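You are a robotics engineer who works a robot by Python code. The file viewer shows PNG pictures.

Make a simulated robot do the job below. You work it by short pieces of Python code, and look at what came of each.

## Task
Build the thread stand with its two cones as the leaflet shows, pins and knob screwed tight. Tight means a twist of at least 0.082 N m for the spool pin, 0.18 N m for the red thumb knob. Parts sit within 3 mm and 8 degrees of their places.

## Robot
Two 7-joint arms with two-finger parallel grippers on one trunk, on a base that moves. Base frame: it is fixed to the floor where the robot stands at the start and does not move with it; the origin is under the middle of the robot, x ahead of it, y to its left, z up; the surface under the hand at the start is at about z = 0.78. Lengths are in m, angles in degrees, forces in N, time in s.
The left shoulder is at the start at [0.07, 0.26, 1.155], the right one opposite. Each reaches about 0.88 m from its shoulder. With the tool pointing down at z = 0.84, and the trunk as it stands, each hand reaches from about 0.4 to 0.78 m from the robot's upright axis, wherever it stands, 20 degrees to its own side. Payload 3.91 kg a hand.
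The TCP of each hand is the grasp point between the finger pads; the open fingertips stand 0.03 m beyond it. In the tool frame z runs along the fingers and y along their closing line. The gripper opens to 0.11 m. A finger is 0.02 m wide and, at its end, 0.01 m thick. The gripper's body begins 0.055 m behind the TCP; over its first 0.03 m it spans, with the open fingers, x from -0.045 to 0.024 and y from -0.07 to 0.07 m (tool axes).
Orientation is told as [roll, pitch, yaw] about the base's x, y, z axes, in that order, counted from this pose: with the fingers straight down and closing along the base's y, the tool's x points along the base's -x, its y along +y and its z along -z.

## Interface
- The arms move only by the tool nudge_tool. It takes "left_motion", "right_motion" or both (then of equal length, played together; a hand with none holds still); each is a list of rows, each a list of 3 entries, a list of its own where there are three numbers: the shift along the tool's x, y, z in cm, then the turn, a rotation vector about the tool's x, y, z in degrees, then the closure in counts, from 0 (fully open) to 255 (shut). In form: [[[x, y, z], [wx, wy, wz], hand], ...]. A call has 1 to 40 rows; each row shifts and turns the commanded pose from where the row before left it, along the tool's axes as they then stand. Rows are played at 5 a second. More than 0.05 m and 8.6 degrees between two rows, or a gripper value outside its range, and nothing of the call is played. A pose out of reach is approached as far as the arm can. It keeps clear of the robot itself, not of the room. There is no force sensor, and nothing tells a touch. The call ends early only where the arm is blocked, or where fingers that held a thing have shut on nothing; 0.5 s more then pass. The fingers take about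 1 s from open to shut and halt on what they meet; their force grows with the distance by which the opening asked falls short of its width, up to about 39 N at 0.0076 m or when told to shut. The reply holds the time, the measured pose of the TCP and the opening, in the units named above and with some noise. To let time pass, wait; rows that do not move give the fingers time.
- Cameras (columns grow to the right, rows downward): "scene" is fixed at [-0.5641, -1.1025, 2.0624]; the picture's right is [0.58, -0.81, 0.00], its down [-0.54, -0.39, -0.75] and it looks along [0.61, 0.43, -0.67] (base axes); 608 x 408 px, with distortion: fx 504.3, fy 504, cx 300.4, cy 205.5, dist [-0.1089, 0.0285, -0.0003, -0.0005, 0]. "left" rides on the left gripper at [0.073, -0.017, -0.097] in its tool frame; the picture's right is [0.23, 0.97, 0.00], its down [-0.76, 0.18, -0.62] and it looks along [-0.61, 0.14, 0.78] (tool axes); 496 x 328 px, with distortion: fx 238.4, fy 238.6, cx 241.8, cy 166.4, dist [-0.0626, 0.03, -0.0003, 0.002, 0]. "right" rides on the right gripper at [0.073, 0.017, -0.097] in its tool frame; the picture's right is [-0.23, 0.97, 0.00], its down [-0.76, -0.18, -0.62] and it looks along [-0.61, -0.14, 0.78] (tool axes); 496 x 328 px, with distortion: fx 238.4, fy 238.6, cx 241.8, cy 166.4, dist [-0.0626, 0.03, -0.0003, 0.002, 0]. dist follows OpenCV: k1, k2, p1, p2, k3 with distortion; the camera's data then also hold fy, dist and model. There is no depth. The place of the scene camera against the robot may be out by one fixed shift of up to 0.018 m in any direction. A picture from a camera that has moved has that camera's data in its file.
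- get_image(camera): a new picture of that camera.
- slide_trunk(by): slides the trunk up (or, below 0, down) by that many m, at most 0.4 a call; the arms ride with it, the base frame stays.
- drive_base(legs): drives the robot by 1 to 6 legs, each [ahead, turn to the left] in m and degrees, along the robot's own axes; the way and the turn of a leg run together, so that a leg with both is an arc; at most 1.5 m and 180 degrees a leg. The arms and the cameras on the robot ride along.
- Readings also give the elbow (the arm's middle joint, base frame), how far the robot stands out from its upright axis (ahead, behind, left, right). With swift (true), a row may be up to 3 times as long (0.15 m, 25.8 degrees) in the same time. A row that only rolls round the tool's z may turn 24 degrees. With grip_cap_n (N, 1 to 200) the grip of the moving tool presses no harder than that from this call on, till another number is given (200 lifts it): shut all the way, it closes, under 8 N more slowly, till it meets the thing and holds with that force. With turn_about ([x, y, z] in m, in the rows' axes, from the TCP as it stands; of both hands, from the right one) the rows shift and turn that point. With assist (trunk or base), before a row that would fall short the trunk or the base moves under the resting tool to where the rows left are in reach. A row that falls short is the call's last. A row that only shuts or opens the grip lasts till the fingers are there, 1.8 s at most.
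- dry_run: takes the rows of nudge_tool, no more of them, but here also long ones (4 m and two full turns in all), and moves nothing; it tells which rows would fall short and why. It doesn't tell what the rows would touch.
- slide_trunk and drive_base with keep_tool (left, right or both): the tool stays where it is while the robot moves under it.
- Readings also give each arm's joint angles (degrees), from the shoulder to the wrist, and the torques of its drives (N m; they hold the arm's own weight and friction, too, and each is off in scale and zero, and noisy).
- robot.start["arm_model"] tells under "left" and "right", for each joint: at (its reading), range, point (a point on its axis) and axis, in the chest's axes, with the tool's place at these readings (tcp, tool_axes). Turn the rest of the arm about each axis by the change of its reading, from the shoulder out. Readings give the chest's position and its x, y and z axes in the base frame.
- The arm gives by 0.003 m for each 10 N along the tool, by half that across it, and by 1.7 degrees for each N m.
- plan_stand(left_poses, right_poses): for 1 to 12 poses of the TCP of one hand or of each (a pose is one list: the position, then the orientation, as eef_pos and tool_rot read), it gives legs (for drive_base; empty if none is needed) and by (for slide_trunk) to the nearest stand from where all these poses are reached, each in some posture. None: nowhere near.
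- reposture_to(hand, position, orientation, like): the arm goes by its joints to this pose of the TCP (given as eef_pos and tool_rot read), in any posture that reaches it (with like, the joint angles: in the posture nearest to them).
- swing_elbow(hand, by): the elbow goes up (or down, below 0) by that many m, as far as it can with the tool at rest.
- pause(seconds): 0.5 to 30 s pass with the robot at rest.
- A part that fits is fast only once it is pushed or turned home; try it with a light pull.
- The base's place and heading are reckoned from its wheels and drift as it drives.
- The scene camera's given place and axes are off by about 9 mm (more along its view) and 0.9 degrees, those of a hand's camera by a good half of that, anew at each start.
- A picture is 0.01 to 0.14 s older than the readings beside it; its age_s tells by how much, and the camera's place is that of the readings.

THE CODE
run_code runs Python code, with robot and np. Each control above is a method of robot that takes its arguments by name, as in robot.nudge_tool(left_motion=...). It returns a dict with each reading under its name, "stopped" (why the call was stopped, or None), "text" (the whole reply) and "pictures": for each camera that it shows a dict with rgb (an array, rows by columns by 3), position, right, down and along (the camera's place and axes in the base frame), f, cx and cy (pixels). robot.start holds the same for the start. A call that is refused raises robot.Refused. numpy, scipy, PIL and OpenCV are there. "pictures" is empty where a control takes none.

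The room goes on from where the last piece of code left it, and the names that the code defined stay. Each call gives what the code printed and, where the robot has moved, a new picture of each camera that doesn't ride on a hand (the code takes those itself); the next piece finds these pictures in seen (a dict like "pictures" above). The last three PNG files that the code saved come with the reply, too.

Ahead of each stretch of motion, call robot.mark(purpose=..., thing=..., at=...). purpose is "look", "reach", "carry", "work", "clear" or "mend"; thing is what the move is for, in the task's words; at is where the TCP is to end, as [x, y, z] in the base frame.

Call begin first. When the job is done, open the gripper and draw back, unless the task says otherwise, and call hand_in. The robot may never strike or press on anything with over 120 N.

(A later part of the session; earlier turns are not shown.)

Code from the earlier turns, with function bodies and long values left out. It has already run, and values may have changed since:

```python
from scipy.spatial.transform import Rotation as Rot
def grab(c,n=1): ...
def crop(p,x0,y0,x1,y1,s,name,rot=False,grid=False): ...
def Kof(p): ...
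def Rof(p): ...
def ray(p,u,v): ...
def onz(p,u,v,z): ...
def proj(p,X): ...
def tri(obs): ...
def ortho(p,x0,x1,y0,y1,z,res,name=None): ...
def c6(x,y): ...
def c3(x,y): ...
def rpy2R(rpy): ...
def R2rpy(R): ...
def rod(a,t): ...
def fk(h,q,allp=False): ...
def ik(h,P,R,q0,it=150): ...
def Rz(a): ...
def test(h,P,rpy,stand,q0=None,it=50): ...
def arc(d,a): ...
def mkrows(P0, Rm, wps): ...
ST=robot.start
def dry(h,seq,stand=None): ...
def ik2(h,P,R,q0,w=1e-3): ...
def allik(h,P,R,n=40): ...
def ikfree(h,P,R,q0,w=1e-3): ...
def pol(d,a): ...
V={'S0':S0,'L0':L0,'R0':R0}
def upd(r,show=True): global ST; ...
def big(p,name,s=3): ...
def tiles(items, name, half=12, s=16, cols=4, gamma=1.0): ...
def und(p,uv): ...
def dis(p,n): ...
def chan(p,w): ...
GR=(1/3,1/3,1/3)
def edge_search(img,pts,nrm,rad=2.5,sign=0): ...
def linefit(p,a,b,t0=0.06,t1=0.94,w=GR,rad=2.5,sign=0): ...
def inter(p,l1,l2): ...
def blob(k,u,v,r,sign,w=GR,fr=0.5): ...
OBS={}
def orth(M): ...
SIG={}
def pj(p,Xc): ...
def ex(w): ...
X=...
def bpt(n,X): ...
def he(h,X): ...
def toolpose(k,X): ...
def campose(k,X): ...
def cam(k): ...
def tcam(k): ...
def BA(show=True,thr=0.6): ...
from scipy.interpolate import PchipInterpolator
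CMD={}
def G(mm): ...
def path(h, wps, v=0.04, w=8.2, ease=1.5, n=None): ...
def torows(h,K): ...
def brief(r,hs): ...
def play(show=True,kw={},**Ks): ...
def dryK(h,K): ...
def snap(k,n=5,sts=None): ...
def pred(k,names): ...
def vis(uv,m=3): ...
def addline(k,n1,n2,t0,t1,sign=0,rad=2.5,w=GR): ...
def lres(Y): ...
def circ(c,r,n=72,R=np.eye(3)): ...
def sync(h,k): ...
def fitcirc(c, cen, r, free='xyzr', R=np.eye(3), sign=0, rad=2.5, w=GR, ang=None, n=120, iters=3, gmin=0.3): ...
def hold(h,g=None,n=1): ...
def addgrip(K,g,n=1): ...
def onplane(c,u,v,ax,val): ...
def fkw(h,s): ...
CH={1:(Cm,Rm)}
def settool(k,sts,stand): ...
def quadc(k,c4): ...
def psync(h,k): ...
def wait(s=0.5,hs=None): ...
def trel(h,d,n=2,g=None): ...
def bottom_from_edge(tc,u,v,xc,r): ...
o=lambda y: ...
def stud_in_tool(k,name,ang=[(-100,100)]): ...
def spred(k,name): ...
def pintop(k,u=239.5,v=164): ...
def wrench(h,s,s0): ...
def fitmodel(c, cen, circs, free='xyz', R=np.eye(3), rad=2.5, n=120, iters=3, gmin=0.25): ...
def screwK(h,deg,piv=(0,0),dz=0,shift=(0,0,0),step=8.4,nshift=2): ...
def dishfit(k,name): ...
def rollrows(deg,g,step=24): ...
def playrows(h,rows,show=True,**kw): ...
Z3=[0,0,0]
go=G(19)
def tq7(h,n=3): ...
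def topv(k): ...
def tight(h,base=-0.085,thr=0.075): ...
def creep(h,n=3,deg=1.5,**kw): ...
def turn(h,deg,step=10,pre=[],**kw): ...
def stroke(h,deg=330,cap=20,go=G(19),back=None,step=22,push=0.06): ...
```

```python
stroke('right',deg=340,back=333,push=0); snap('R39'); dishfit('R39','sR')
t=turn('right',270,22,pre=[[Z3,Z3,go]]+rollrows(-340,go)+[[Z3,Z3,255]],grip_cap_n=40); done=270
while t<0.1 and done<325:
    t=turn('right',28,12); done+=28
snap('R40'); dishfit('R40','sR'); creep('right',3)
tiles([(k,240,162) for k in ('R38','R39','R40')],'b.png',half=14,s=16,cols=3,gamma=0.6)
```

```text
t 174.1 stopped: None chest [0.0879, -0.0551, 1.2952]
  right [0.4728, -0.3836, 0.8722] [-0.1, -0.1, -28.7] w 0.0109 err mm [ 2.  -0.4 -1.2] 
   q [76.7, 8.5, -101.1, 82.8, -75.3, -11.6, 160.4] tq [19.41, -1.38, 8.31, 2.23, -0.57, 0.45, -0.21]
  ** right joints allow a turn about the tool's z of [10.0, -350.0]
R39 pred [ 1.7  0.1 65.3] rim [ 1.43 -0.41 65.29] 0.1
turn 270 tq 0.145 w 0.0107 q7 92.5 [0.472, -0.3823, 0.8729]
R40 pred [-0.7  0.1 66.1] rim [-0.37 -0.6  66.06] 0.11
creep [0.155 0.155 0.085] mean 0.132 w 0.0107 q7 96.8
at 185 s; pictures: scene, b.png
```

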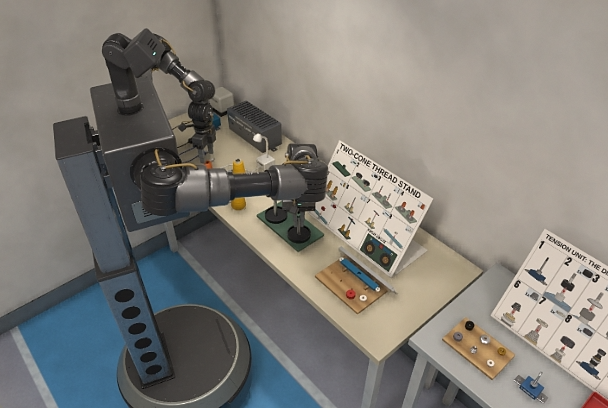

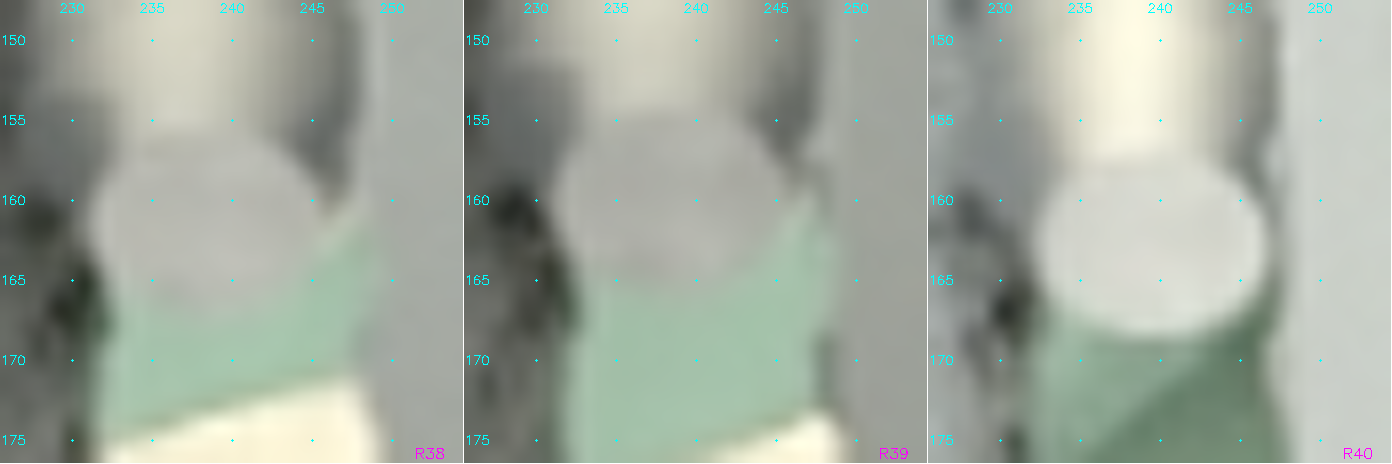

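```python
t=turn('right',48,11); creep('right',3); snap('R41'); dishfit('R41','sR')
tiles([(k,240,162) for k in ('R30','R39','R41')],'b.png',half=14,s=16,cols=3,gamma=0.6); big(V['R41'],'a.png',2); brief(ST,['right'])
```

```text
turn 48 tq 0.115 w 0.0109 q7 144.1 [0.4718, -0.3822, 0.8729]
creep [0.185 0.135 0.055] mean 0.125 w 0.0105 q7 148.2
R41 pred [-0.  -0.2 65.7] rim [-0.25 -0.6  66.17] 0.1
t 188.9 stopped: None chest [0.0865, -0.0538, 1.2957]
  right [0.4718, -0.3822, 0.8729] [0.0, 0.3, -15.1] w 0.0105 err mm [ 1.   1.  -0.5] 
   q [78.6, 7.9, -104.7, 83.3, -72.6, -9.2, 148.2] tq [20.06, -1.6, 8.31, 1.2, -0.32, -0.61, -0.03]
  ** right joints allow a turn about the tool's z of [20.0, -340.0]
at 189 s; pictures: scene, b.png, a.png
```

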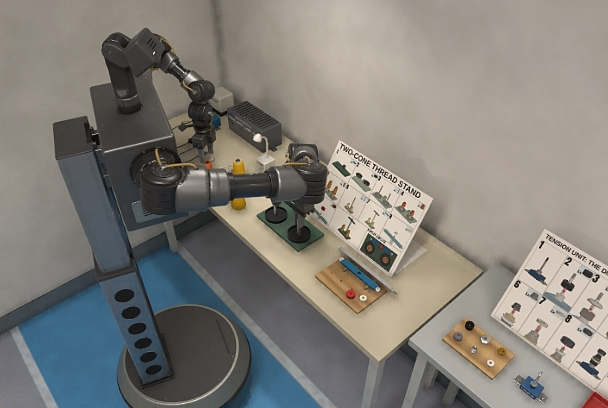

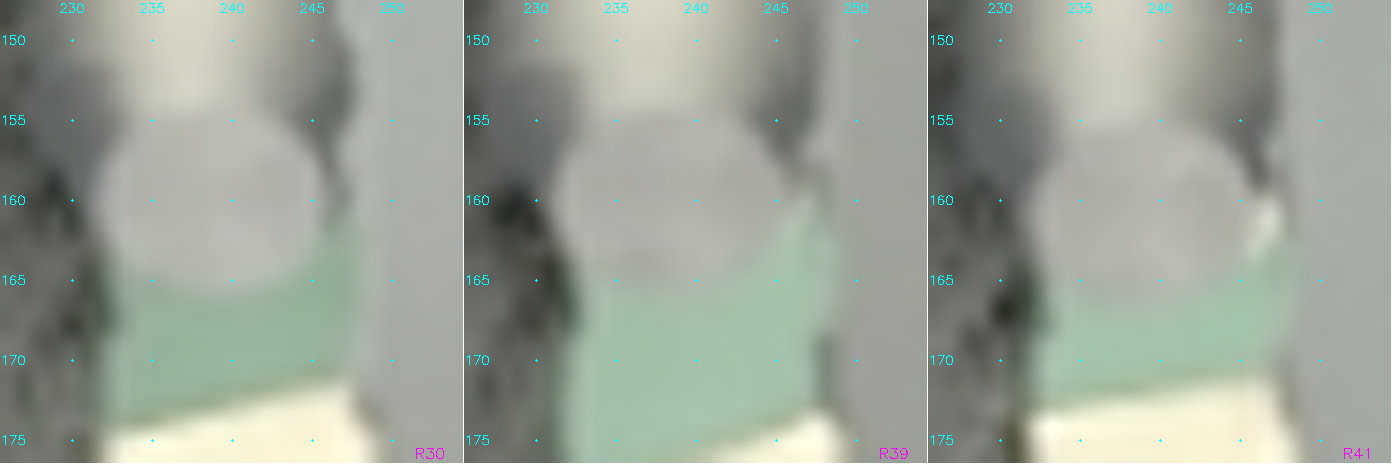

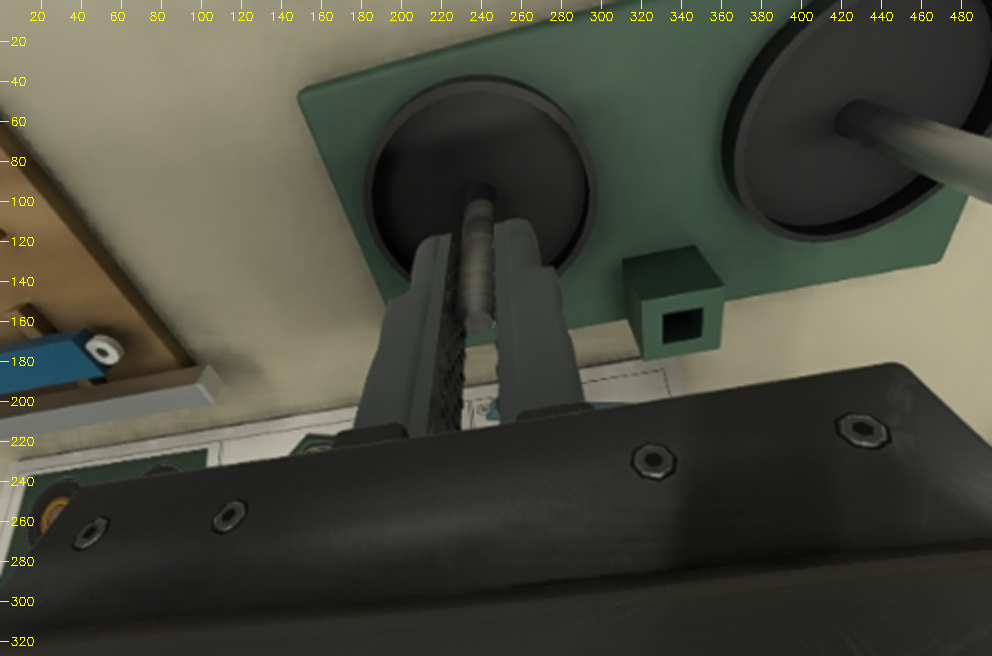

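```python
tiles([('R31',35,80),('R41',100,192),('R0',232,112),('R0',103,110),('R3',346,158),('R1',310,175),('L2',160,140),('S0',388,288)],'a.png',half=18,s=11,cols=4,gamma=0.8)
tiles([('R41',341,162),('R31',335.5,76.5),('R31',114,82.5),('R41',51.5,175.5),('R31',385,18),('R5',267,201),('R3',289,144),('R0',115,56)],'b.png',half=18,s=11,cols=4,gamma=0.8)
```

```text
at 189 s; pictures: a.png, b.png
```

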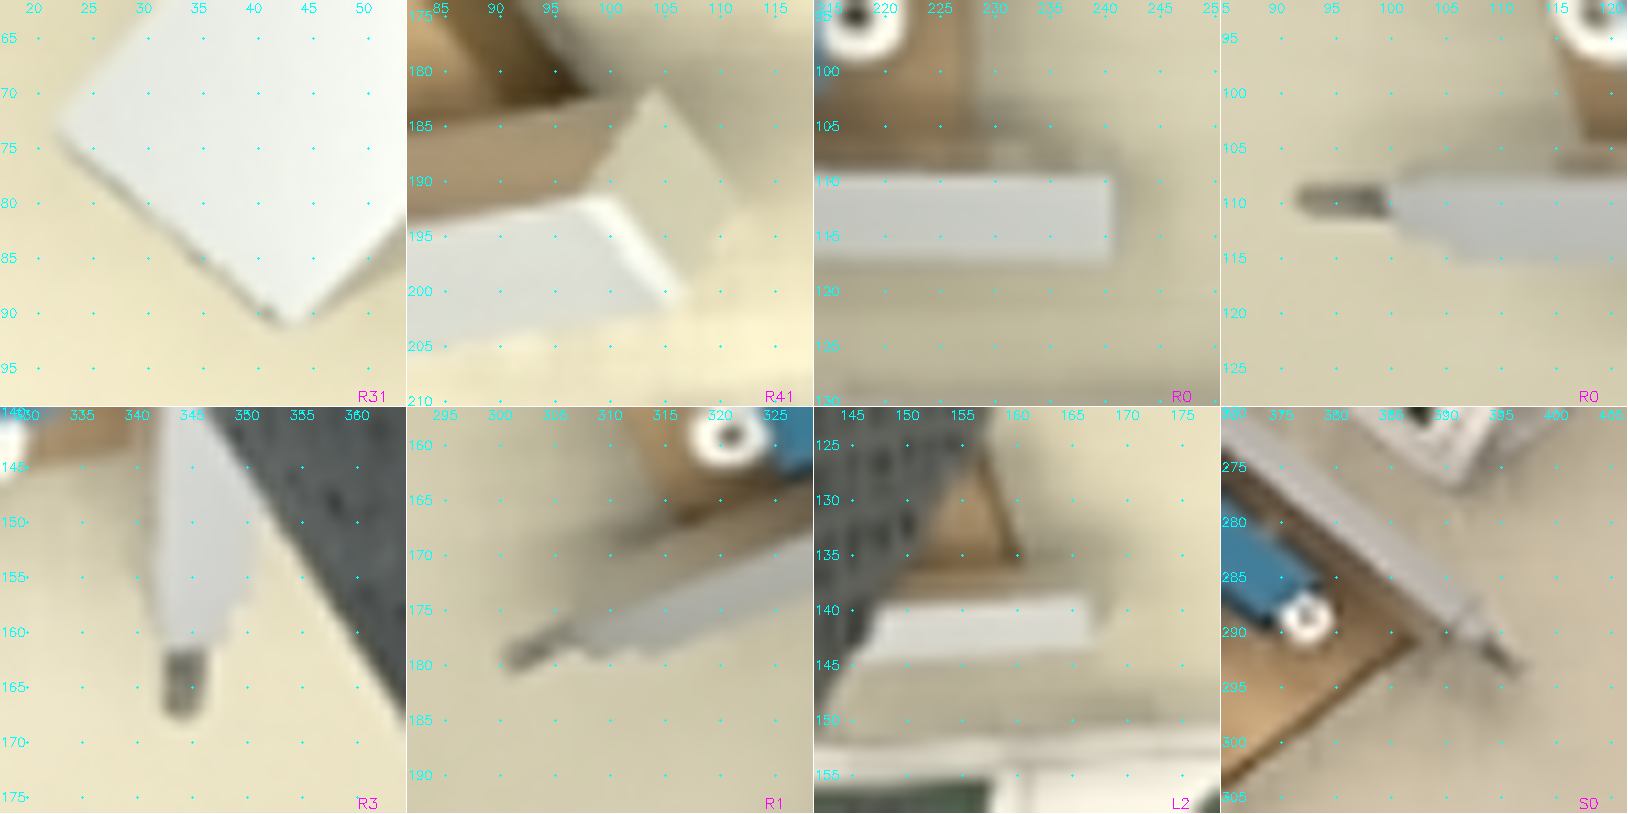

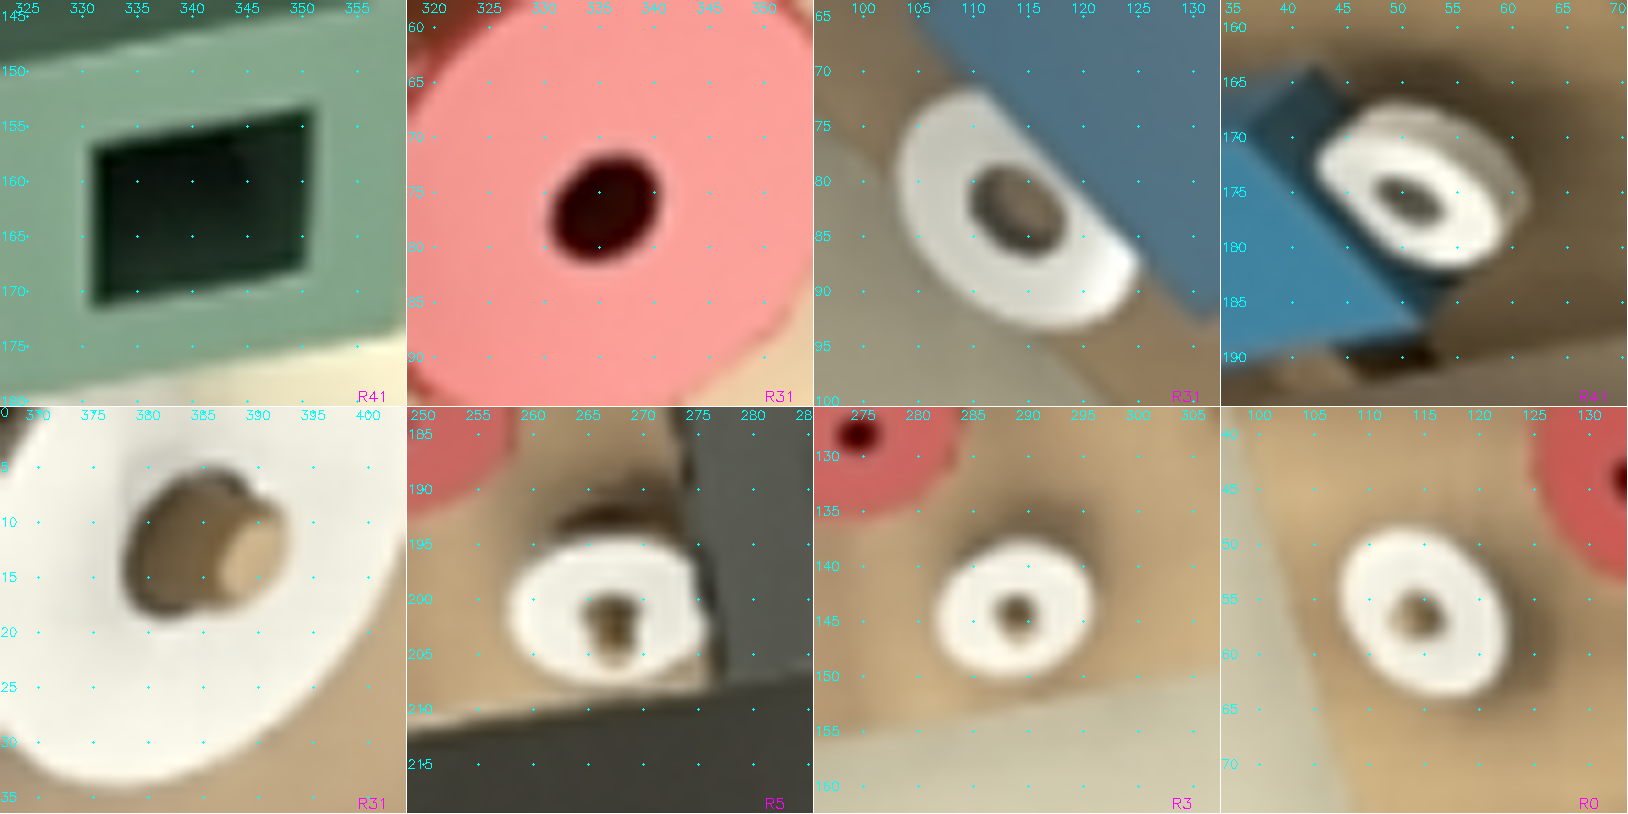

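```python
OBS[('sock','R41')]=quadc('R41',[(330.5,156.7),(351.4,152.8),(350.3,168.3),(330.7,171.9)])
OBS[('knob','R31')]=blob('R31',335.5,76.4,9,-1,w=(1,0,0)); OBS[('eyeL','R31')]=(114,82.7); OBS[('eyeL','R41')]=(50.8,175.8)
OBS.update({('wa','R5'):(266.8,201.0),('wa','R3'):(288.8,144.0),('wa','R0'):(114.9,56.2),('wa','R31'):(383.8,11.8),('wa','R1'):(314.5,134.7),
 ('mn','R31'):(43.8,90.6),('mn','R41'):(97.2,191.6),('mf','R31'):(21.6,72.2),('mf','R41'):(104.8,202.0),('mn','R0'):(240.0,109.5),('mf','R0'):(240.0,117.4),
 ('ms','R0'):(91.8,109.7),('ms','R3'):(344.0,166.7),('ms','R1'):(300.8,179.6),('ms','S0'):(396.4,293.4)})
for key in list(OBS):
    if key[0] in('mn','mf','ms'): SIG[key]=0.5
BA()
```

```text
L1 rms 0.19 [ 0.42  0.25  0.57 -0.   -0.05  0.09] []
L2 rms 0.15 [ 0.04  0.1  -0.42  0.07  0.02  0.01] []
S0 rms 0.25 [] []
R0 rms 0.25 [-0.18  0.17 -0.62  0.03  0.06  0.03] [('b1', array([ 0.1, -0.7])), ('b3', array([-0.6,  0.2])), ('ms', array([ 0.6, -0.1]))]
R1 rms 0.14 [-0.09 -0.18  0.14  0.02 -0.05 -0.05] []
L0 rms 0.17 [ 0.17 -0.16  0.35 -0.07 -0.05 -0.  ] []
L3 rms 0.29 [ 0.13  0.06 -0.2   0.01 -0.02  0.01] [('sL', array([-0.2,  0.6]))]
L4 rms 0.34 [ 0.45 -0.38 -0.18 -0.08 -0.04  0.01] [('b3', array([0.6, 0.2])), ('sRf', array([-0.8, -0.4]))]
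L5 rms 0.02 [-0.09 -0.07  0.03 -0.    0.   -0.  ] []
L7 rms 0.19 [-0.22  0.36 -0.52  0.    0.01  0.01] []
L8 rms 0.25 [ 0.34  0.33  0.07  0.01 -0.01 -0.02] []
L9 rms 0.10 [-0.02 -0.31  0.45  0.01 -0.01 -0.02] []
L13 rms 0.09 [-0.57  0.01 -0.21  0.    0.    0.  ] []
L12 rms 0.18 [-0.16  0.15 -0.12  0.    0.    0.  ] []
R3 rms 0.17 [ 0.49 -0.16  0.2  -0.02 -0.02 -0.02] []
L14 rms 0.03 [ 0.1  -0.07  0.07 -0.   -0.   -0.  ] []
R5 rms 0.07 [-0.28 -0.29  0.26 -0.01  0.01  0.02] []
R6 rms 0.07 [ 0.39  0.48  0.06 -0.   -0.02  0.01] []
R41 rms 0.13 [-0.49 -0.08  0.33 -0.05  0.02  0.01] []
R31 rms 0.07 [-0.12 -0.2  -0.46 -0.    0.01 -0.01] []
left [ 0.1  0.1  0.  -0.1 -0.3  0.1 -0.4  0.4  0.  -0.   0.   0.1  0.  -0.   0.1 -0.1]
right [-0.   0.1 -0.3 -0.5 -0.2 -0.1  0.1  0.8 -0.1 -0.   0.1 -0.1  0.1  0.  -0.1  0.1]
extra [-0.3  0.6 -0.3 -0.3 -0.1 -0.6  0.9  1.8  0.1 -0.3 -2.  -0.1  0.2  0.5 -0.3 -0.1]
left [ 1.5  -1.01 -8.34  0.41 -0.57  0.24] +- [0.29 0.16 0.62 0.04 0.06 0.05]
right [-5.55  0.08  2.6   0.06  0.34 -0.03] +- [0.28 0.15 0.6  0.04 0.07 0.05]
scene [-1.24 -0.49  6.37  0.01  0.33 -1.2 ] +- [6.55 5.07 8.22 0.2  0.28 0.13]
od0 [-0.36  1.55 -0.75] +- [0.7  0.8  0.07]
fing [ 9.68 55.5  30.05] +- [0.08 0.17 0.5 ]
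scr [ 23.7  -63.55  24.96  45.49] +- [0.3  0.6  0.16 0.28]
base [ 500.65 -323.09  792.49  -15.14] +- [0.2  0.19 0.68 0.06]
bdim [ 60.99 118.73 -12.03  64.84  15.29  42.84  32.09] +- [0.11 0.16 0.14 0.13 0.28 0.19 0.35]
p_dA [743.88 116.51 779.46] +- [9.21 6.78 9.62]
p_dB [ 691.92 -275.87  781.45] +- [0.4  0.35 0.86]
p_knob [ 343.93 -670.21  803.28] +- [0.27 0.29 0.73]
p_c1 [ 479.58 -100.91  891.61] +- [0.86 0.47 1.26]
p_c2 [595.79 -11.81 891.3 ] +- [2.55 1.74 2.56]
p_h1 [500.15 113.08 818.84] +- [0.41 0.43 0.82]
p_h2 [587.64 153.62 819.07] +- [0.45 0.43 0.9 ]
p_eyeL [ 449.62 -572.41  804.59] +- [0.24 0.24 0.7 ]
p_eyeR [ 404.65 -733.25  804.4 ] +- [0.42 0.51 0.98]
p_p1 [ 390.04 -570.75  866.83] +- [0.23 0.25 0.7 ]
p_p2 [ 378.17 -614.01  866.86] +- [0.26 0.42 0.85]
p_ah [ 427.15 -652.86  806.69] +- [0.28 0.65 1.07]
p_wa [ 351.83 -710.63  798.61] +- [0.31 0.35 0.8 ]
p_mn [ 481.59 -540.99  810.97] +- [0.35 0.41 0.78]
p_mf [ 494.79 -544.89  811.54] +- [0.36 0.4  0.78]
p_ms [ 419.41 -794.74  805.6 ] +- [0.77 1.01 1.53]
at 189 s; pictures: none, as the robot has not moved
```

```python
from scipy.spatial.transform import Slerp
import warnings; warnings.filterwarnings('ignore')
def pathR(h,wps,v=0.035,w=8.0,ease=2.0,n=None,start=None):
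    c=start or CMD[h]; Pk=[np.r_[c['P'],c['g']]]; Rk=[c['R']]
    for P,R,g in wps: Pk.append(np.r_[P,Pk[-1][3] if g is None else g]); Rk.append(Rk[-1] if R is None else R)
    Pk=np.array(Pk); RR=Rot.from_matrix(np.array(Rk)); an=np.degrees((RR[:-1].inv()*RR[1:]).magnitude())+1e-6; A=np.r_[0,np.cumsum(an)]
    Kk=np.c_[Pk,A]; s=np.r_[0,np.cumsum(np.maximum(np.maximum(np.linalg.norm(np.diff(Pk[:,:3],axis=0),axis=1)/v,an/w),1e-3))]
    f=PchipInterpolator(s,Kk); ss=np.linspace(0,s[-1],800); dd=np.diff(f(ss),axis=0)
    L=np.r_[0,np.cumsum(np.maximum(np.maximum(np.linalg.norm(dd[:,:3],axis=1)/v,dd[:,4]/w),1e-9))]
    N=n or int(np.ceil(L[-1]+ease)); e=min(ease,N/2)
    t=np.linspace(0,N,N*20+1); vel=np.minimum(1,np.minimum(t,N-t)/max(e,1e-6)); u=np.r_[0,np.cumsum((vel[1:]+vel[:-1])/2)]; u=(u/u[-1])[20::20]
    F=f(np.interp(u*L[-1],L,ss)); Rs=Slerp(A,RR)(np.clip(F[:,4],0,A[-1])).as_matrix()
    return np.array([np.r_[a[:3],R2rpy(R),a[3]] for a,R in zip(F,Rs)])
tb=np.radians(X['base'][3]); vv=np.array([np.cos(tb),np.sin(tb),0]); uu=np.array([-np.sin(tb),np.cos(tb),0]); zz=np.array([0,0,1.])
m0=(bpt('mn',X)+bpt('mf',X))/2-[0,0,0.007]; md=bpt('ms',X)-m0; md[2]=0; md/=np.linalg.norm(md); m0=m0-md*0.0015; print(m0,md)
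def frame(x,z): return np.stack([x,np.cross(z,x),z],1)
sock=bpt('sock',X)
for al in (0,12,20):
  for nm,dirn in (('+v',vv),('+u',uu)):
    Lg=0.175; Q=ex([0,-al,0]); Rg=frame(md,-zz)@Q; Rf=frame(zz,dirn)@Q
    Pg=m0+md*Lg-Rg[:,2]*0.02; Pf=sock+zz*Lg-Rf[:,2]*0.02
    K=pathR('right',[(CMD['right']['P']+zz*0.045,None,None),(Pg+zz*0.08,Rg,None),(Pg,None,None),(Pg+zz*0.08,None,None),(Pf+zz*0.11,Rf,None),(Pf-zz*0.035,None,None)])
    print(al,nm,Rg[:,2],dryK('right',K))
    c,Qc=CH[1]; q=np.array(ST['right_joint angles']); out=[]
    for k in K:
        q,e,m=ik2('right',Qc.T@(k[:3]-c),Qc.T@rpy2R(k[3:6]),q); out.append(m)
    p,r_,pts,_=fk('right',q,True); print('   ',np.round(q),'min margin',round(min(out)),'elbow',Qc@pts[3]+c,'j5',Qc@pts[4]+c)
```

```text
[ 0.4886 -0.5415  0.8043] [-0.2635 -0.9647  0.    ]
0 +v [ 0.  0. -1.] right hand would fall short: row 30, 31, 32, 33, 34, 35, 36, 37, 38 (row 30: joint 3, 5 at its end (1 is at the shoulder); short by 0.022 m and 7.0 degrees; another posture of the arm reaches the last pose; with assist the robot looks for a place from which the rows are in reach)
    [  77.   -5. -134.  102.  -56. -112.    6.] min margin 0 elbow [ 0.341  -0.4567  1.1872] j5 [ 0.369  -0.2799  1.0361]
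0 +u [ 0.  0. -1.] right hand would fall short: row 19, 20, 21, 22, 23, 24, 25, 26, 27, 28, 29, 30, 31, 32, 33, 34, 35, 36, 37, 38, 39, 40 (row 19: joint 3 at its end (1 is at the shoulder); short by 0.013 m and 5.0 degrees; another posture of the arm reaches the last pose; with assist the robot looks for a place from which the rows are in reach)
    [ 62.   5. -74.  26. -82.  67. 168.] min margin 0 elbow [ 0.2902 -0.4983  1.1245] j5 [ 0.4941 -0.5701  1.0343]
12 +v [ 0.0548  0.2006 -0.9781] right hand would fall short: row 33, 34, 35, 36, 37, 38, 39, 40 (row 33: the arm would meet the robot's body; short by 0.018 m and 5.0 degrees; another posture of the arm reaches the last pose; with assist the robot looks for a place from which the rows are in reach)
    [  80.   -1. -128.  109.  -56.  -99.   -1.] min margin 0 elbow [ 0.3366 -0.4805  1.2107] j5 [ 0.3705 -0.2888  1.0805]
12 +u [ 0.0548  0.2006 -0.9781] right hand would fall short: row 19, 20, 21, 22, 23, 24, 25, 26, 27, 28, 29, 30, 31, 32, 33, 34, 35, 36, 37, 38, 39, 40 (row 19: joint 3 at its end (1 is at the shoulder); short by 0.01 m and 4.0 degrees; another posture of the arm reaches the last pose; with assist the robot looks for a place from which the rows are in reach)
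    [ 62.   7. -62.  31. -84.  45. 172.] min margin 0 elbow [ 0.2838 -0.5117  1.1292] j5 [ 0.4966 -0.5828  1.0621]
20 +v [ 0.0901  0.3299 -0.9397] right hand would fall short: row 16, 35, 36, 37, 38, 39, 40 (row 16: joint 3 at its end (1 is at the shoulder); short by 0.009 m and 0.0 degrees; another posture of the arm reaches the last pose; with assist the robot looks for a place from which the rows are in reach)
    [  93.  -23. -147.  107.  -84.  -74.   56.] min margin 0 elbow [ 0.3842 -0.3572  1.2852] j5 [ 0.3742 -0.2314  1.0878]
20 +u [ 0.0901  0.3299 -0.9397] right hand would fall short: row 14, 19, 20, 21, 22, 23, 24, 25, 26, 27, 28, 29, 30, 31, 32, 33, 34, 35, 36, 37, 38, 39, 40 (row 14: joint 3 at its end (1 is at the shoulder); short by 0.012 m and 0.0 degrees; another posture of the arm reaches the last pose; with assist the robot looks for a place from which the rows are in reach)
    [  70.  -10. -117.    2.  -84.   92.  166.] min margin 0 elbow [ 0.3463 -0.4146  1.159 ] j5 [ 0.5459 -0.516   1.0902]
at 189 s; pictures: scene
```

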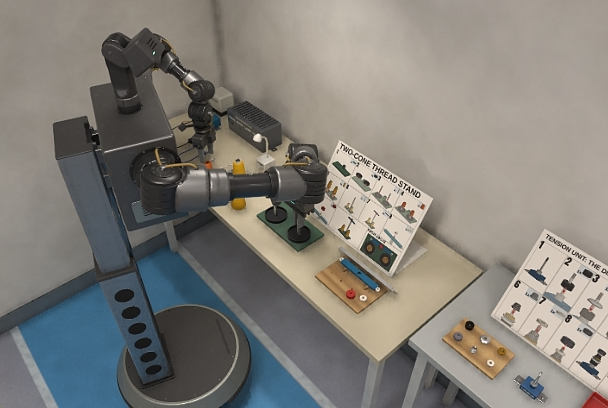

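```python
c,Qc=CH[1]; Lg=0.17
def loc(P,R,dz=0): return Qc.T@(P-c-[0,0,dz]),Qc.T@R
for dz in (0,-0.14):
 for al in (0,20):
  Q=ex([0,-al,0]); Rg=frame(md,-zz)@Q; Pg=m0+md*Lg-Rg[:,2]*0.02
  print('dz',dz,'al',al)
  for q,m in allik('right',*loc(Pg,Rg,dz),n=25)[:3]: print('    grasp',np.round(q).astype(int),int(m))
  for nm,dirn in (('+v',vv),('+u',uu)):
    Rf=frame(zz,dirn)@Q; Pf=sock+zz*(Lg-0.02)-Rf[:,2]*0.02
    for q,m in allik('right',*loc(Pf,Rf,dz),n=25)[:3]: print('   ',nm,np.round(q).astype(int),int(m),'elbow',Qc@fk('right',q,True)[2][3]+c+[0,0,dz])
```

```text
dz 0 al 0
    grasp [ 48  13   5  36 -48 -83 -72] 31
    grasp [  43    8    9   48  -19  -91 -101] 24
    grasp [  76   16 -125   29  -56   25    8] 21
    +v [  30   13  -92  102   71  -28 -170] 12 elbow [ 0.1379 -0.4575  0.9704]
    +v [ -7 -11 -28 107  10 -13 164] 11 elbow [ 0.0373 -0.226   0.9269]
    +v [  78   -4 -133  104  -55 -112    4] 3 elbow [ 0.3409 -0.4619  1.1942]
    +u [  63   22  -99   63    0   64 -122] 44 elbow [ 0.219  -0.578   1.1271]
    +u [ 60   7 -65  30 -84  59 169] 0 elbow [ 0.2795 -0.5087  1.119 ]
dz 0 al 20
    grasp [  56   11   26   18   -1  -86 -127] 15
    +v [  82    4 -121  114  -48  -90  -15] 25 elbow [ 0.3225 -0.5111  1.2245]
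    +v [  4  -6 -43 114  38 -46 159] 16 elbow [ 0.0791 -0.2843  0.9238]
    +u [  74   24 -103   75  -19   46 -129] 44 elbow [ 0.229  -0.6011  1.19  ]
dz -0.14 al 0
    grasp [  95   25 -125   56  -64   21   17] 19
    grasp [ 95  -6 126  57  62  23 107] 17
    grasp [  45    7    6   69    1 -114 -118] 0
    +v [ 13  -3 -54 124  48 -39 156] 20 elbow [ 0.1176 -0.3318  0.7929]
    +v [  88    7 -115  124  -44 -107  -25] 7 elbow [ 0.3172 -0.5295  1.1292]
    +u [  72   30  -89   82  -10   53 -115] 52 elbow [ 0.1981 -0.6221  1.0494]
    +u [  63   26  -66   79  -41   50 -133] 42 elbow [ 0.1996 -0.6028  1.0062]
dz -0.14 al 20
    grasp [  91   22 -133   36  -59   54    6] 13
    grasp [  67   18   35   13  -72 -102  -61] 10
    grasp [ 72   8  12  11  72 -99 171] 9
    +v [ 57  17 -72 128 -25 -93 -89] 16 elbow [ 0.2304 -0.5504  0.9623]
    +v [  76   18 -100  128   10  -93  -96] 15 elbow [ 0.2592 -0.5787  1.0587]
    +u [  90   29 -107   88  -11   44 -110] 40 elbow [ 0.2164 -0.6284  1.1479]
at 189 s; pictures: none, as the robot has not moved
```

```python
c14=cam('L14'); RB=(1,0,-1)
for n in ('h1','h2'):
    h_=bpt(n,X); a=fitcirc(c14,h_,0.006,'xyr',w=(1,0,0),sign=1); b=fitcirc(c14,h_,0.0135,'xyr',w=(0,0,1),sign=1,ang=[(-150,-50)] if n=='h1' else [(-120,-30)]); d_=fitcirc(c14,[h_[0],h_[1],0.7803],0.017,'r',w=(0,0,1),sign=1,ang=[(30,130)] if n=='h1' else [(50,160)],rad=3)
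    print(n,a[:2],b[:2],d_[:2])
al=12; Lg=0.165; Q=ex([0,-al,0]); Rg=frame(md,-zz)@Q; Pg=m0+md*Lg-Rg[:,2]*0.02
CMD['right']['P']=CMD['right']['P']+np.array([0.0012,0.0003,-0.0005]); P0=CMD['right']['P']
psync('left','L14'); h2=bpt('h2',X)
robot.mark(purpose='clear',thing='right spool pin',at=list(Pg+zz*0.19))
playrows('right',[[Z3,Z3,G(26)]],show=False)
KR=pathR('right',[(P0+zz*0.045,None,None),(Pg+zz*0.19,Rg,G(32))])
KL=path('left',[(h2+[0,0,0.04],None,G(54)),(h2+[0,0,0.006],None,G(48))],v=0.012)
KL=np.vstack([hold('left',n=len(KR)-len(KL)),KL])
tr=dryK('right',KR); tl=dryK('left',KL); print(len(KR),tr,tl)
if tr.startswith('every') and tl.startswith('every'):
    robot.mark(purpose='reach',thing='orange cone holder (left hand); the right hand clears to above the mast',at=list(h2+[0,0,0.006]))
    play(left=KL,right=KR); snap('L15'); snap('R42'); s=spred('L15','h2'); tl_=tcam('L15')
    x,m,e=fitcirc(tl_,s,a[0][3],'xy',w=(1,0,0),sign=1,rad=4); print(s*1e3,x*1e3,m)
    tiles([('L15',245,135,e)],'a.png',half=50,s=8,cols=1); big(V['R42'],'b.png')
```

```text
h1 (array([0.5002, 0.1129, 0.8188, 0.0065]), np.float64(0.0937789511509827)) (array([0.4999, 0.1142, 0.8188, 0.0138]), np.float64(0.19279203393028488)) (array([0.5001, 0.1131, 0.7803, 0.019 ]), np.float64(0.11408949468831564))
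h2 (array([0.5877, 0.1534, 0.8191, 0.0064]), np.float64(0.0027888776706876174)) (array([0.5824, 0.1615, 0.8191, 0.0223]), np.float64(0.35253792212227864)) (array([0.5876, 0.1536, 0.7803, 0.0187]), np.float64(0.08724618519531518))
offset mm [ 2.96  0.19 -2.14] rpy [ -0.23   0.11 -74.99]
16 every row is in reach every row is in reach
t 193.1 stopped: None chest [0.0867, -0.0557, 1.2945]
  left [0.5854, 0.1536, 0.8259] [-0.2, 0.1, -75.0] w 0.0489 err mm [-2.2 -0.   0.8] 
   q [74.8, 69.5, -121.9, 116.7, -49.1, -23.6, 87.3] tq [12.33, 6.33, 4.88, 1.49, -0.23, -0.09, 0.02]
  right [0.4415, -0.7049, 1.014] [-0.2, -11.8, 74.5] w 0.032 err mm [-2.5 -0.2  0.2] 
   q [100.0, 26.6, -129.1, 52.9, -63.2, 38.9, 13.9] tq [21.79, -2.89, 6.06, -2.72, -0.18, 0.52, -0.11]
  ** left joints allow a turn about the tool's z of [260.0, -80.0]
  ** right joints allow a turn about the tool's z of [170.0, -200.0]
[0.2865 1.9187 6.2115] [0.4651 1.517  6.2115 6.443 ] 0.10512841537368209
at 193 s; pictures: scene, a.png, b.png
```

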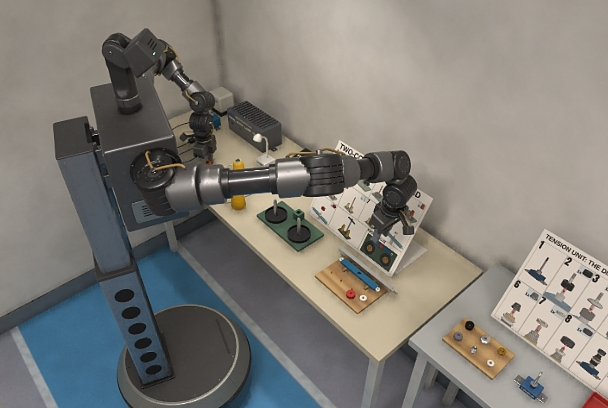

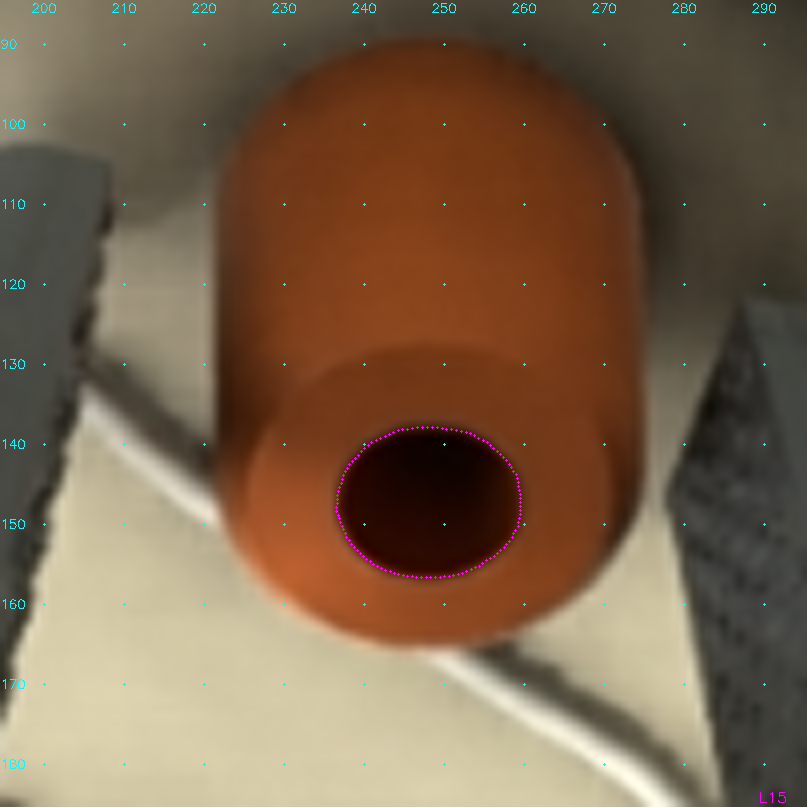

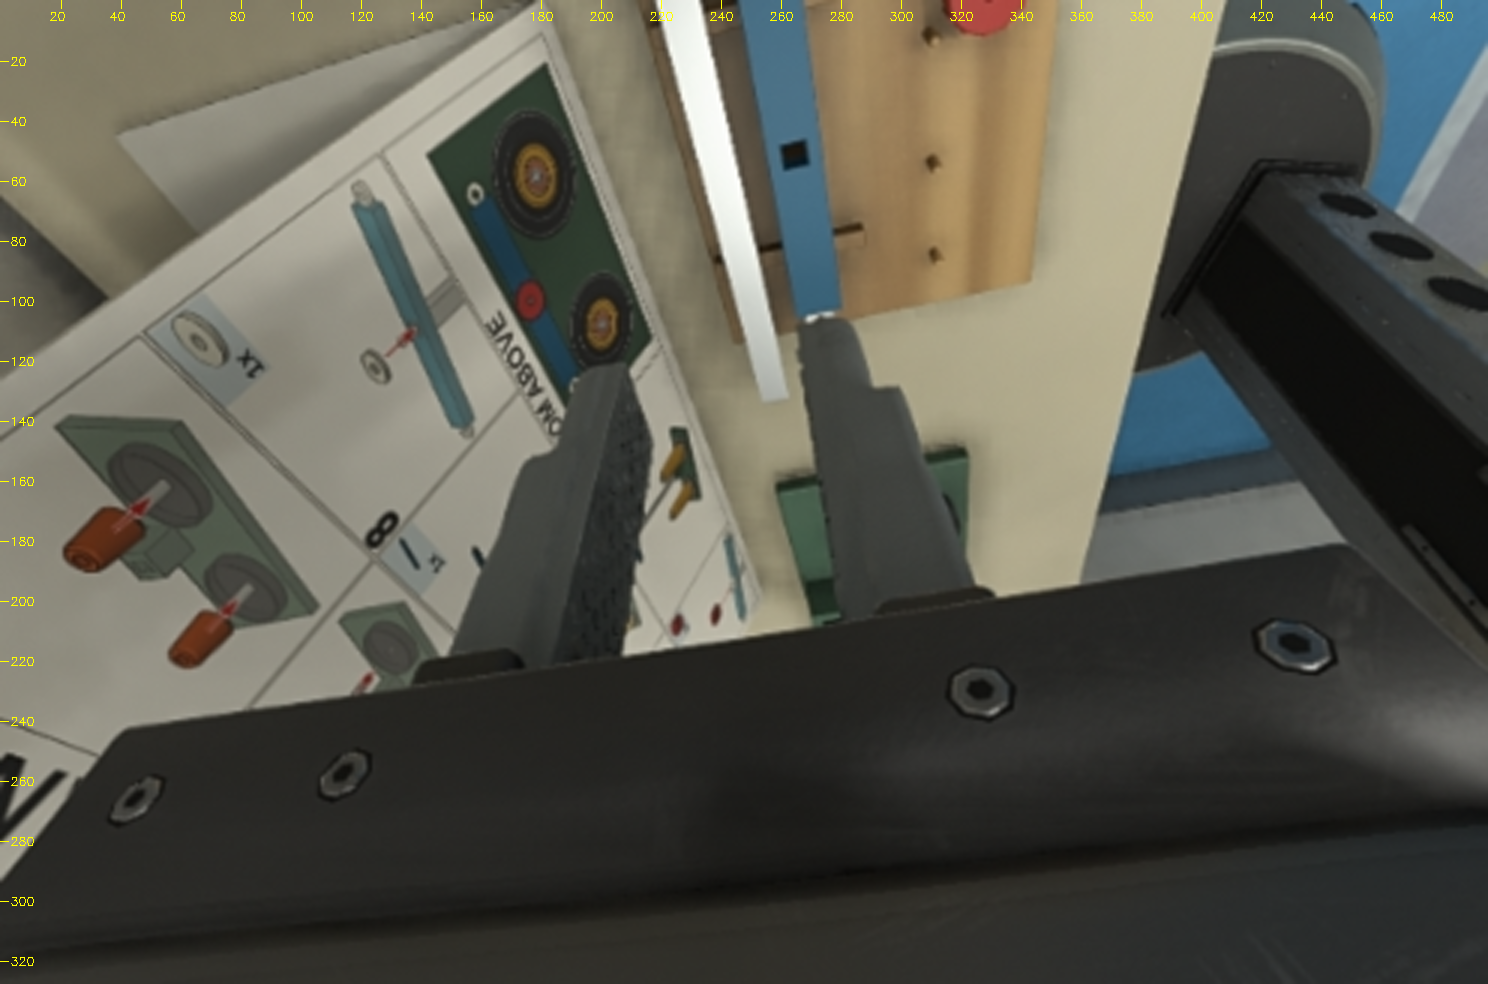

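```python
playrows('left',[[[0.02,0.08,0],Z3,G(44)],[Z3,Z3,255]],grip_cap_n=20); snap('L16')
xh,m,e=fitcirc(tl_,[0,0,0.0062],0.00644,'xy',w=(1,0,0),sign=1,rad=4); print(xh*1e3,m,spred('L16','h2')*1e3)
CMD['left']['P']=CMD['left']['P']+np.array([-0.0015,0,0.0003])
yaw=275; Rt=rpy2R([0,0,yaw]); hb=np.r_[xh[:2],0.0450]
T=np.r_[bpt('sR',X)[:2],0.874+0.004]-Rt@hb; P0=CMD['left']['P']
K=path('left',[(P0+[0,-0.004,0.05],None,None),([0.572,0.07,0.955],283,None),([0.53,-0.15,0.965],279,None),(T+[0.004,0.018,0.018],yaw,None),(T,yaw,None)],v=0.04,ease=2.5); K=np.vstack([K,K[-1:]])
t=dryK('left',K); print(len(K),t)
DISHL=[(0.0415,0,[(-80,-40),(25,80)],1,GR),(0.0415,0.0123,[(-30,10)],1,GR),(0.0384,0,[(-80,80)],1,GR)]
def dishL(k,name):
    s=spred(k,name); x,m,E=fitmodel(tcam(k),s+[0,0,0.0008],DISHL,'xy',rad=3.0); print(k,'pred',np.round(s*1e3,1),'rim',np.round(x*1e3,2),m); return x,E
if t.startswith('every') and 0.028<ST['left_gripper_width']<0.04:
    robot.mark(purpose='carry',thing='orange cone holder onto the right pin',at=[T[0],T[1],0.842])
    play(left=K); snap('L17'); x,E=dishL('L17','sR')
    xh2,m,e=fitcirc(tl_,xh[:3],0.00644,'xy',w=(1,0,0),sign=1,rad=3); print(xh2*1e3,m)
    tiles([('L16',245,110,proj(tl_,circ(hb,0.019))),('L17',245,100,np.vstack([E,e,proj(tl_,circ(hb,0.019))]))],'a.png',half=72,s=6,cols=2,gamma=0.6)
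```

```text
t 194.6 stopped: None chest [0.087, -0.0558, 1.2945]
  left [0.5868, 0.1529, 0.8263] [-0.3, 0.1, -75.0] w 0.033 err mm [-1.6 -1.1  1.2] 
   q [74.9, 69.6, -121.8, 116.6, -49.2, -23.4, 87.1] tq [12.51, 6.17, 5.07, 1.4, -0.31, 0.04, 0.07]
  ** left joints allow a turn about the tool's z of [260.0, -80.0]
[0.4728 1.5155 6.2    6.44  ] 0.10340017127144818 [0.3717 0.7224 7.0572]
20 every row is in reach
t 198.8 stopped: None chest [0.0871, -0.0562, 1.2945]
  left [0.4709, -0.3844, 0.9214] [0.1, 0.0, -84.8] w 0.0329 err mm [ 0.3 -1.3 -1.6] 
   q [88.8, -14.9, -114.4, 68.2, -67.1, 7.5, 122.6] tq [22.95, 2.25, 6.43, -2.01, -0.13, -0.12, 0.09]
  ** left joints allow a turn about the tool's z of [310.0, -60.0]
L17 pred [  2.5   1.8 113.9] rim [  1.41   2.2  114.67] 0.18
[0.4737 1.5151 6.2    6.44  ] 0.1076240364636375
at 199 s; pictures: scene, a.png
```

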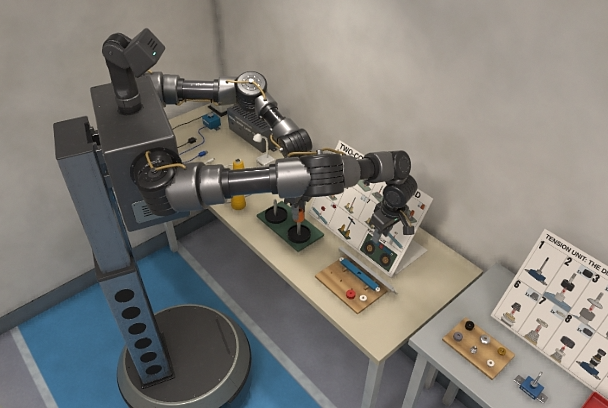

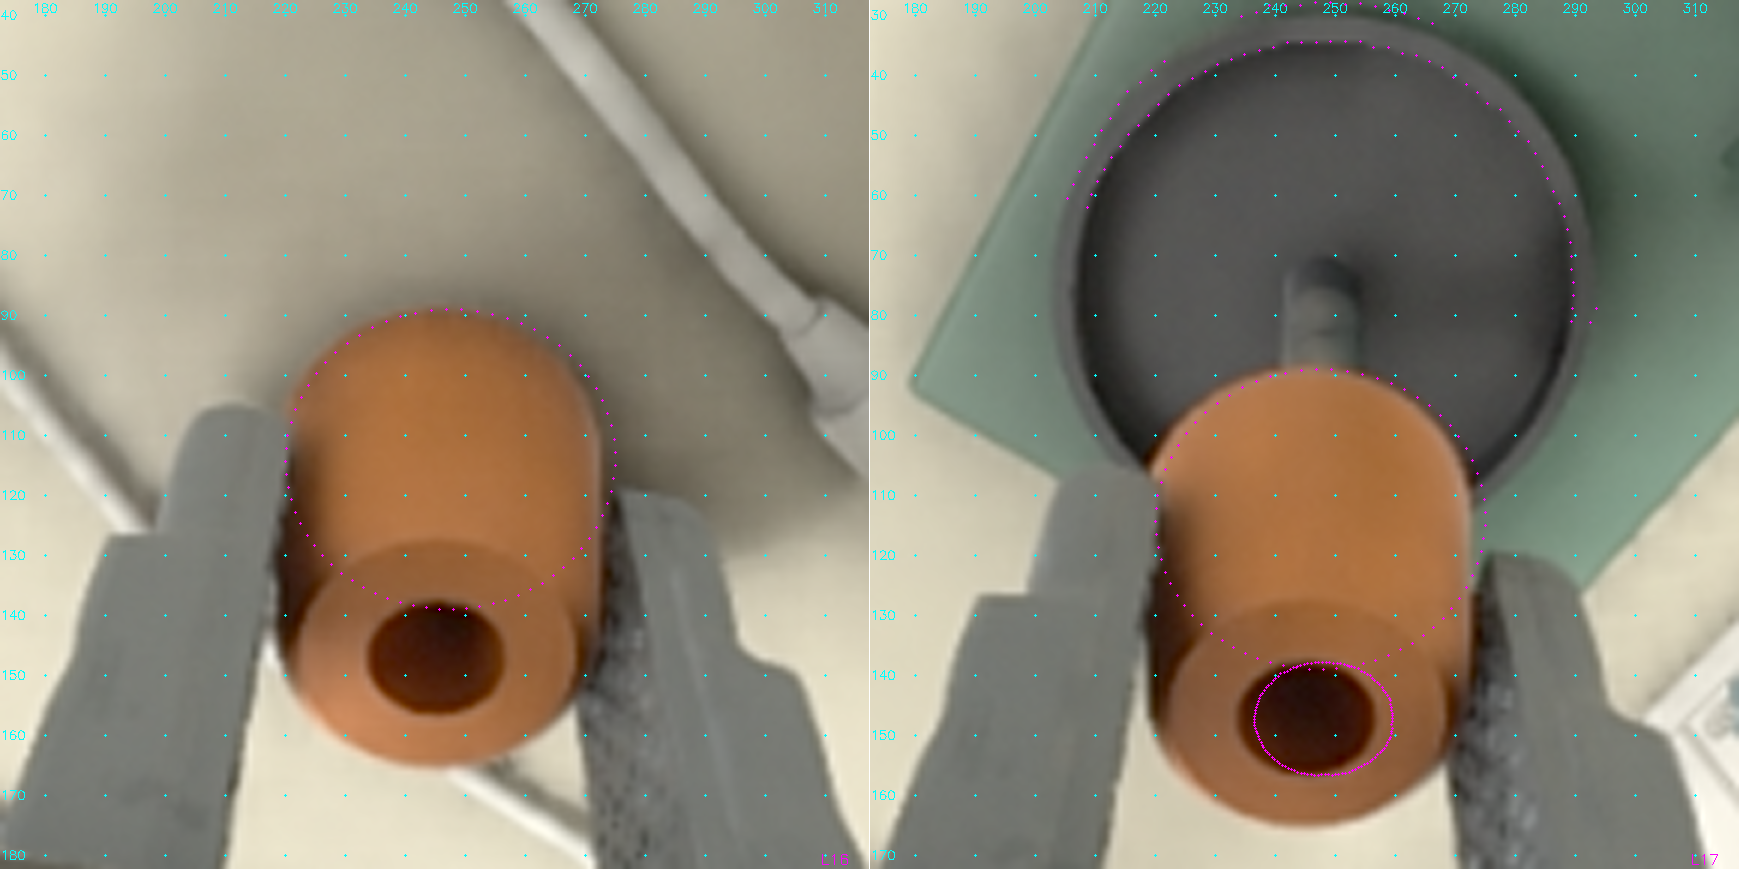

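```python
def holefit(k,z=0.0062): return fitcirc(tcam(k),[0,0,z],0.00644,'xy',w=(1,0,0),sign=1,rad=4)[0][:3]
xh=holefit('L17'); print(xh*1e3); e=(x[:2]*0.7+spred('L17','sR')[:2]*0.3-xh[:2])*70
playrows('left',[[[e[0],e[1],0.05],Z3,255],[[0,0,0.2],Z3,255],[[0,0,0.4],Z3,255],[[0,0,0.5],Z3,255]]); snap('L18'); x,E=dishL('L18','sR'); xh2=holefit('L18'); print(xh2*1e3)
if np.abs(xh2-xh).max()<0.0005 and ST['left_eef_pos'][2]<0.912:
    dz=(ST['left_eef_pos'][2]-0.8420)*100
    playrows('left',[[[0,0,dz*f],Z3,255] for f in (0.08,0.16,0.19,0.19,0.17,0.12,0.06,0.03)]); snap('L19'); x,E=dishL('L19','sR')
    tiles([('L18',245,120),('L19',245,120,E)],'a.png',half=82,s=5,cols=2,gamma=0.6)
```

```text
[ 0.1292 -0.0905  6.2   ]
t 200.0 stopped: None chest [0.0871, -0.0562, 1.2945]
  left [0.4734, -0.3833, 0.9113] [0.0, 0.1, -84.7] w 0.0329 err mm [ 1.3 -1.4 -0.2] 
   q [87.5, -14.8, -115.1, 67.3, -66.3, 6.8, 121.8] tq [23.67, 1.6, 6.24, -1.9, -0.15, -0.13, 0.08]
  ** left joints allow a turn about the tool's z of [310.0, -60.0]
L18 pred [  1.1  -0.9 103.2] rim [ -0.51  -0.33 104.04] 0.11
[ 0.144 -0.084  6.2  ]
t 201.7 stopped: None chest [0.0867, -0.0551, 1.2951]
  left [0.472, -0.3819, 0.8436] [0.1, 0.0, -84.8] w 0.033 err mm [-0.1 -0.   1.4] 
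   q [79.6, -17.0, -119.6, 58.3, -62.1, 4.7, 116.8] tq [19.56, -0.11, 4.58, -1.47, -0.25, 0.17, -0.01]
  ** left joints allow a turn about the tool's z of [300.0, -80.0]
L19 pred [-0.4 -0.2 35.6] rim [-0.89  0.43 36.44] 0.1
at 202 s; pictures: scene, a.png
```

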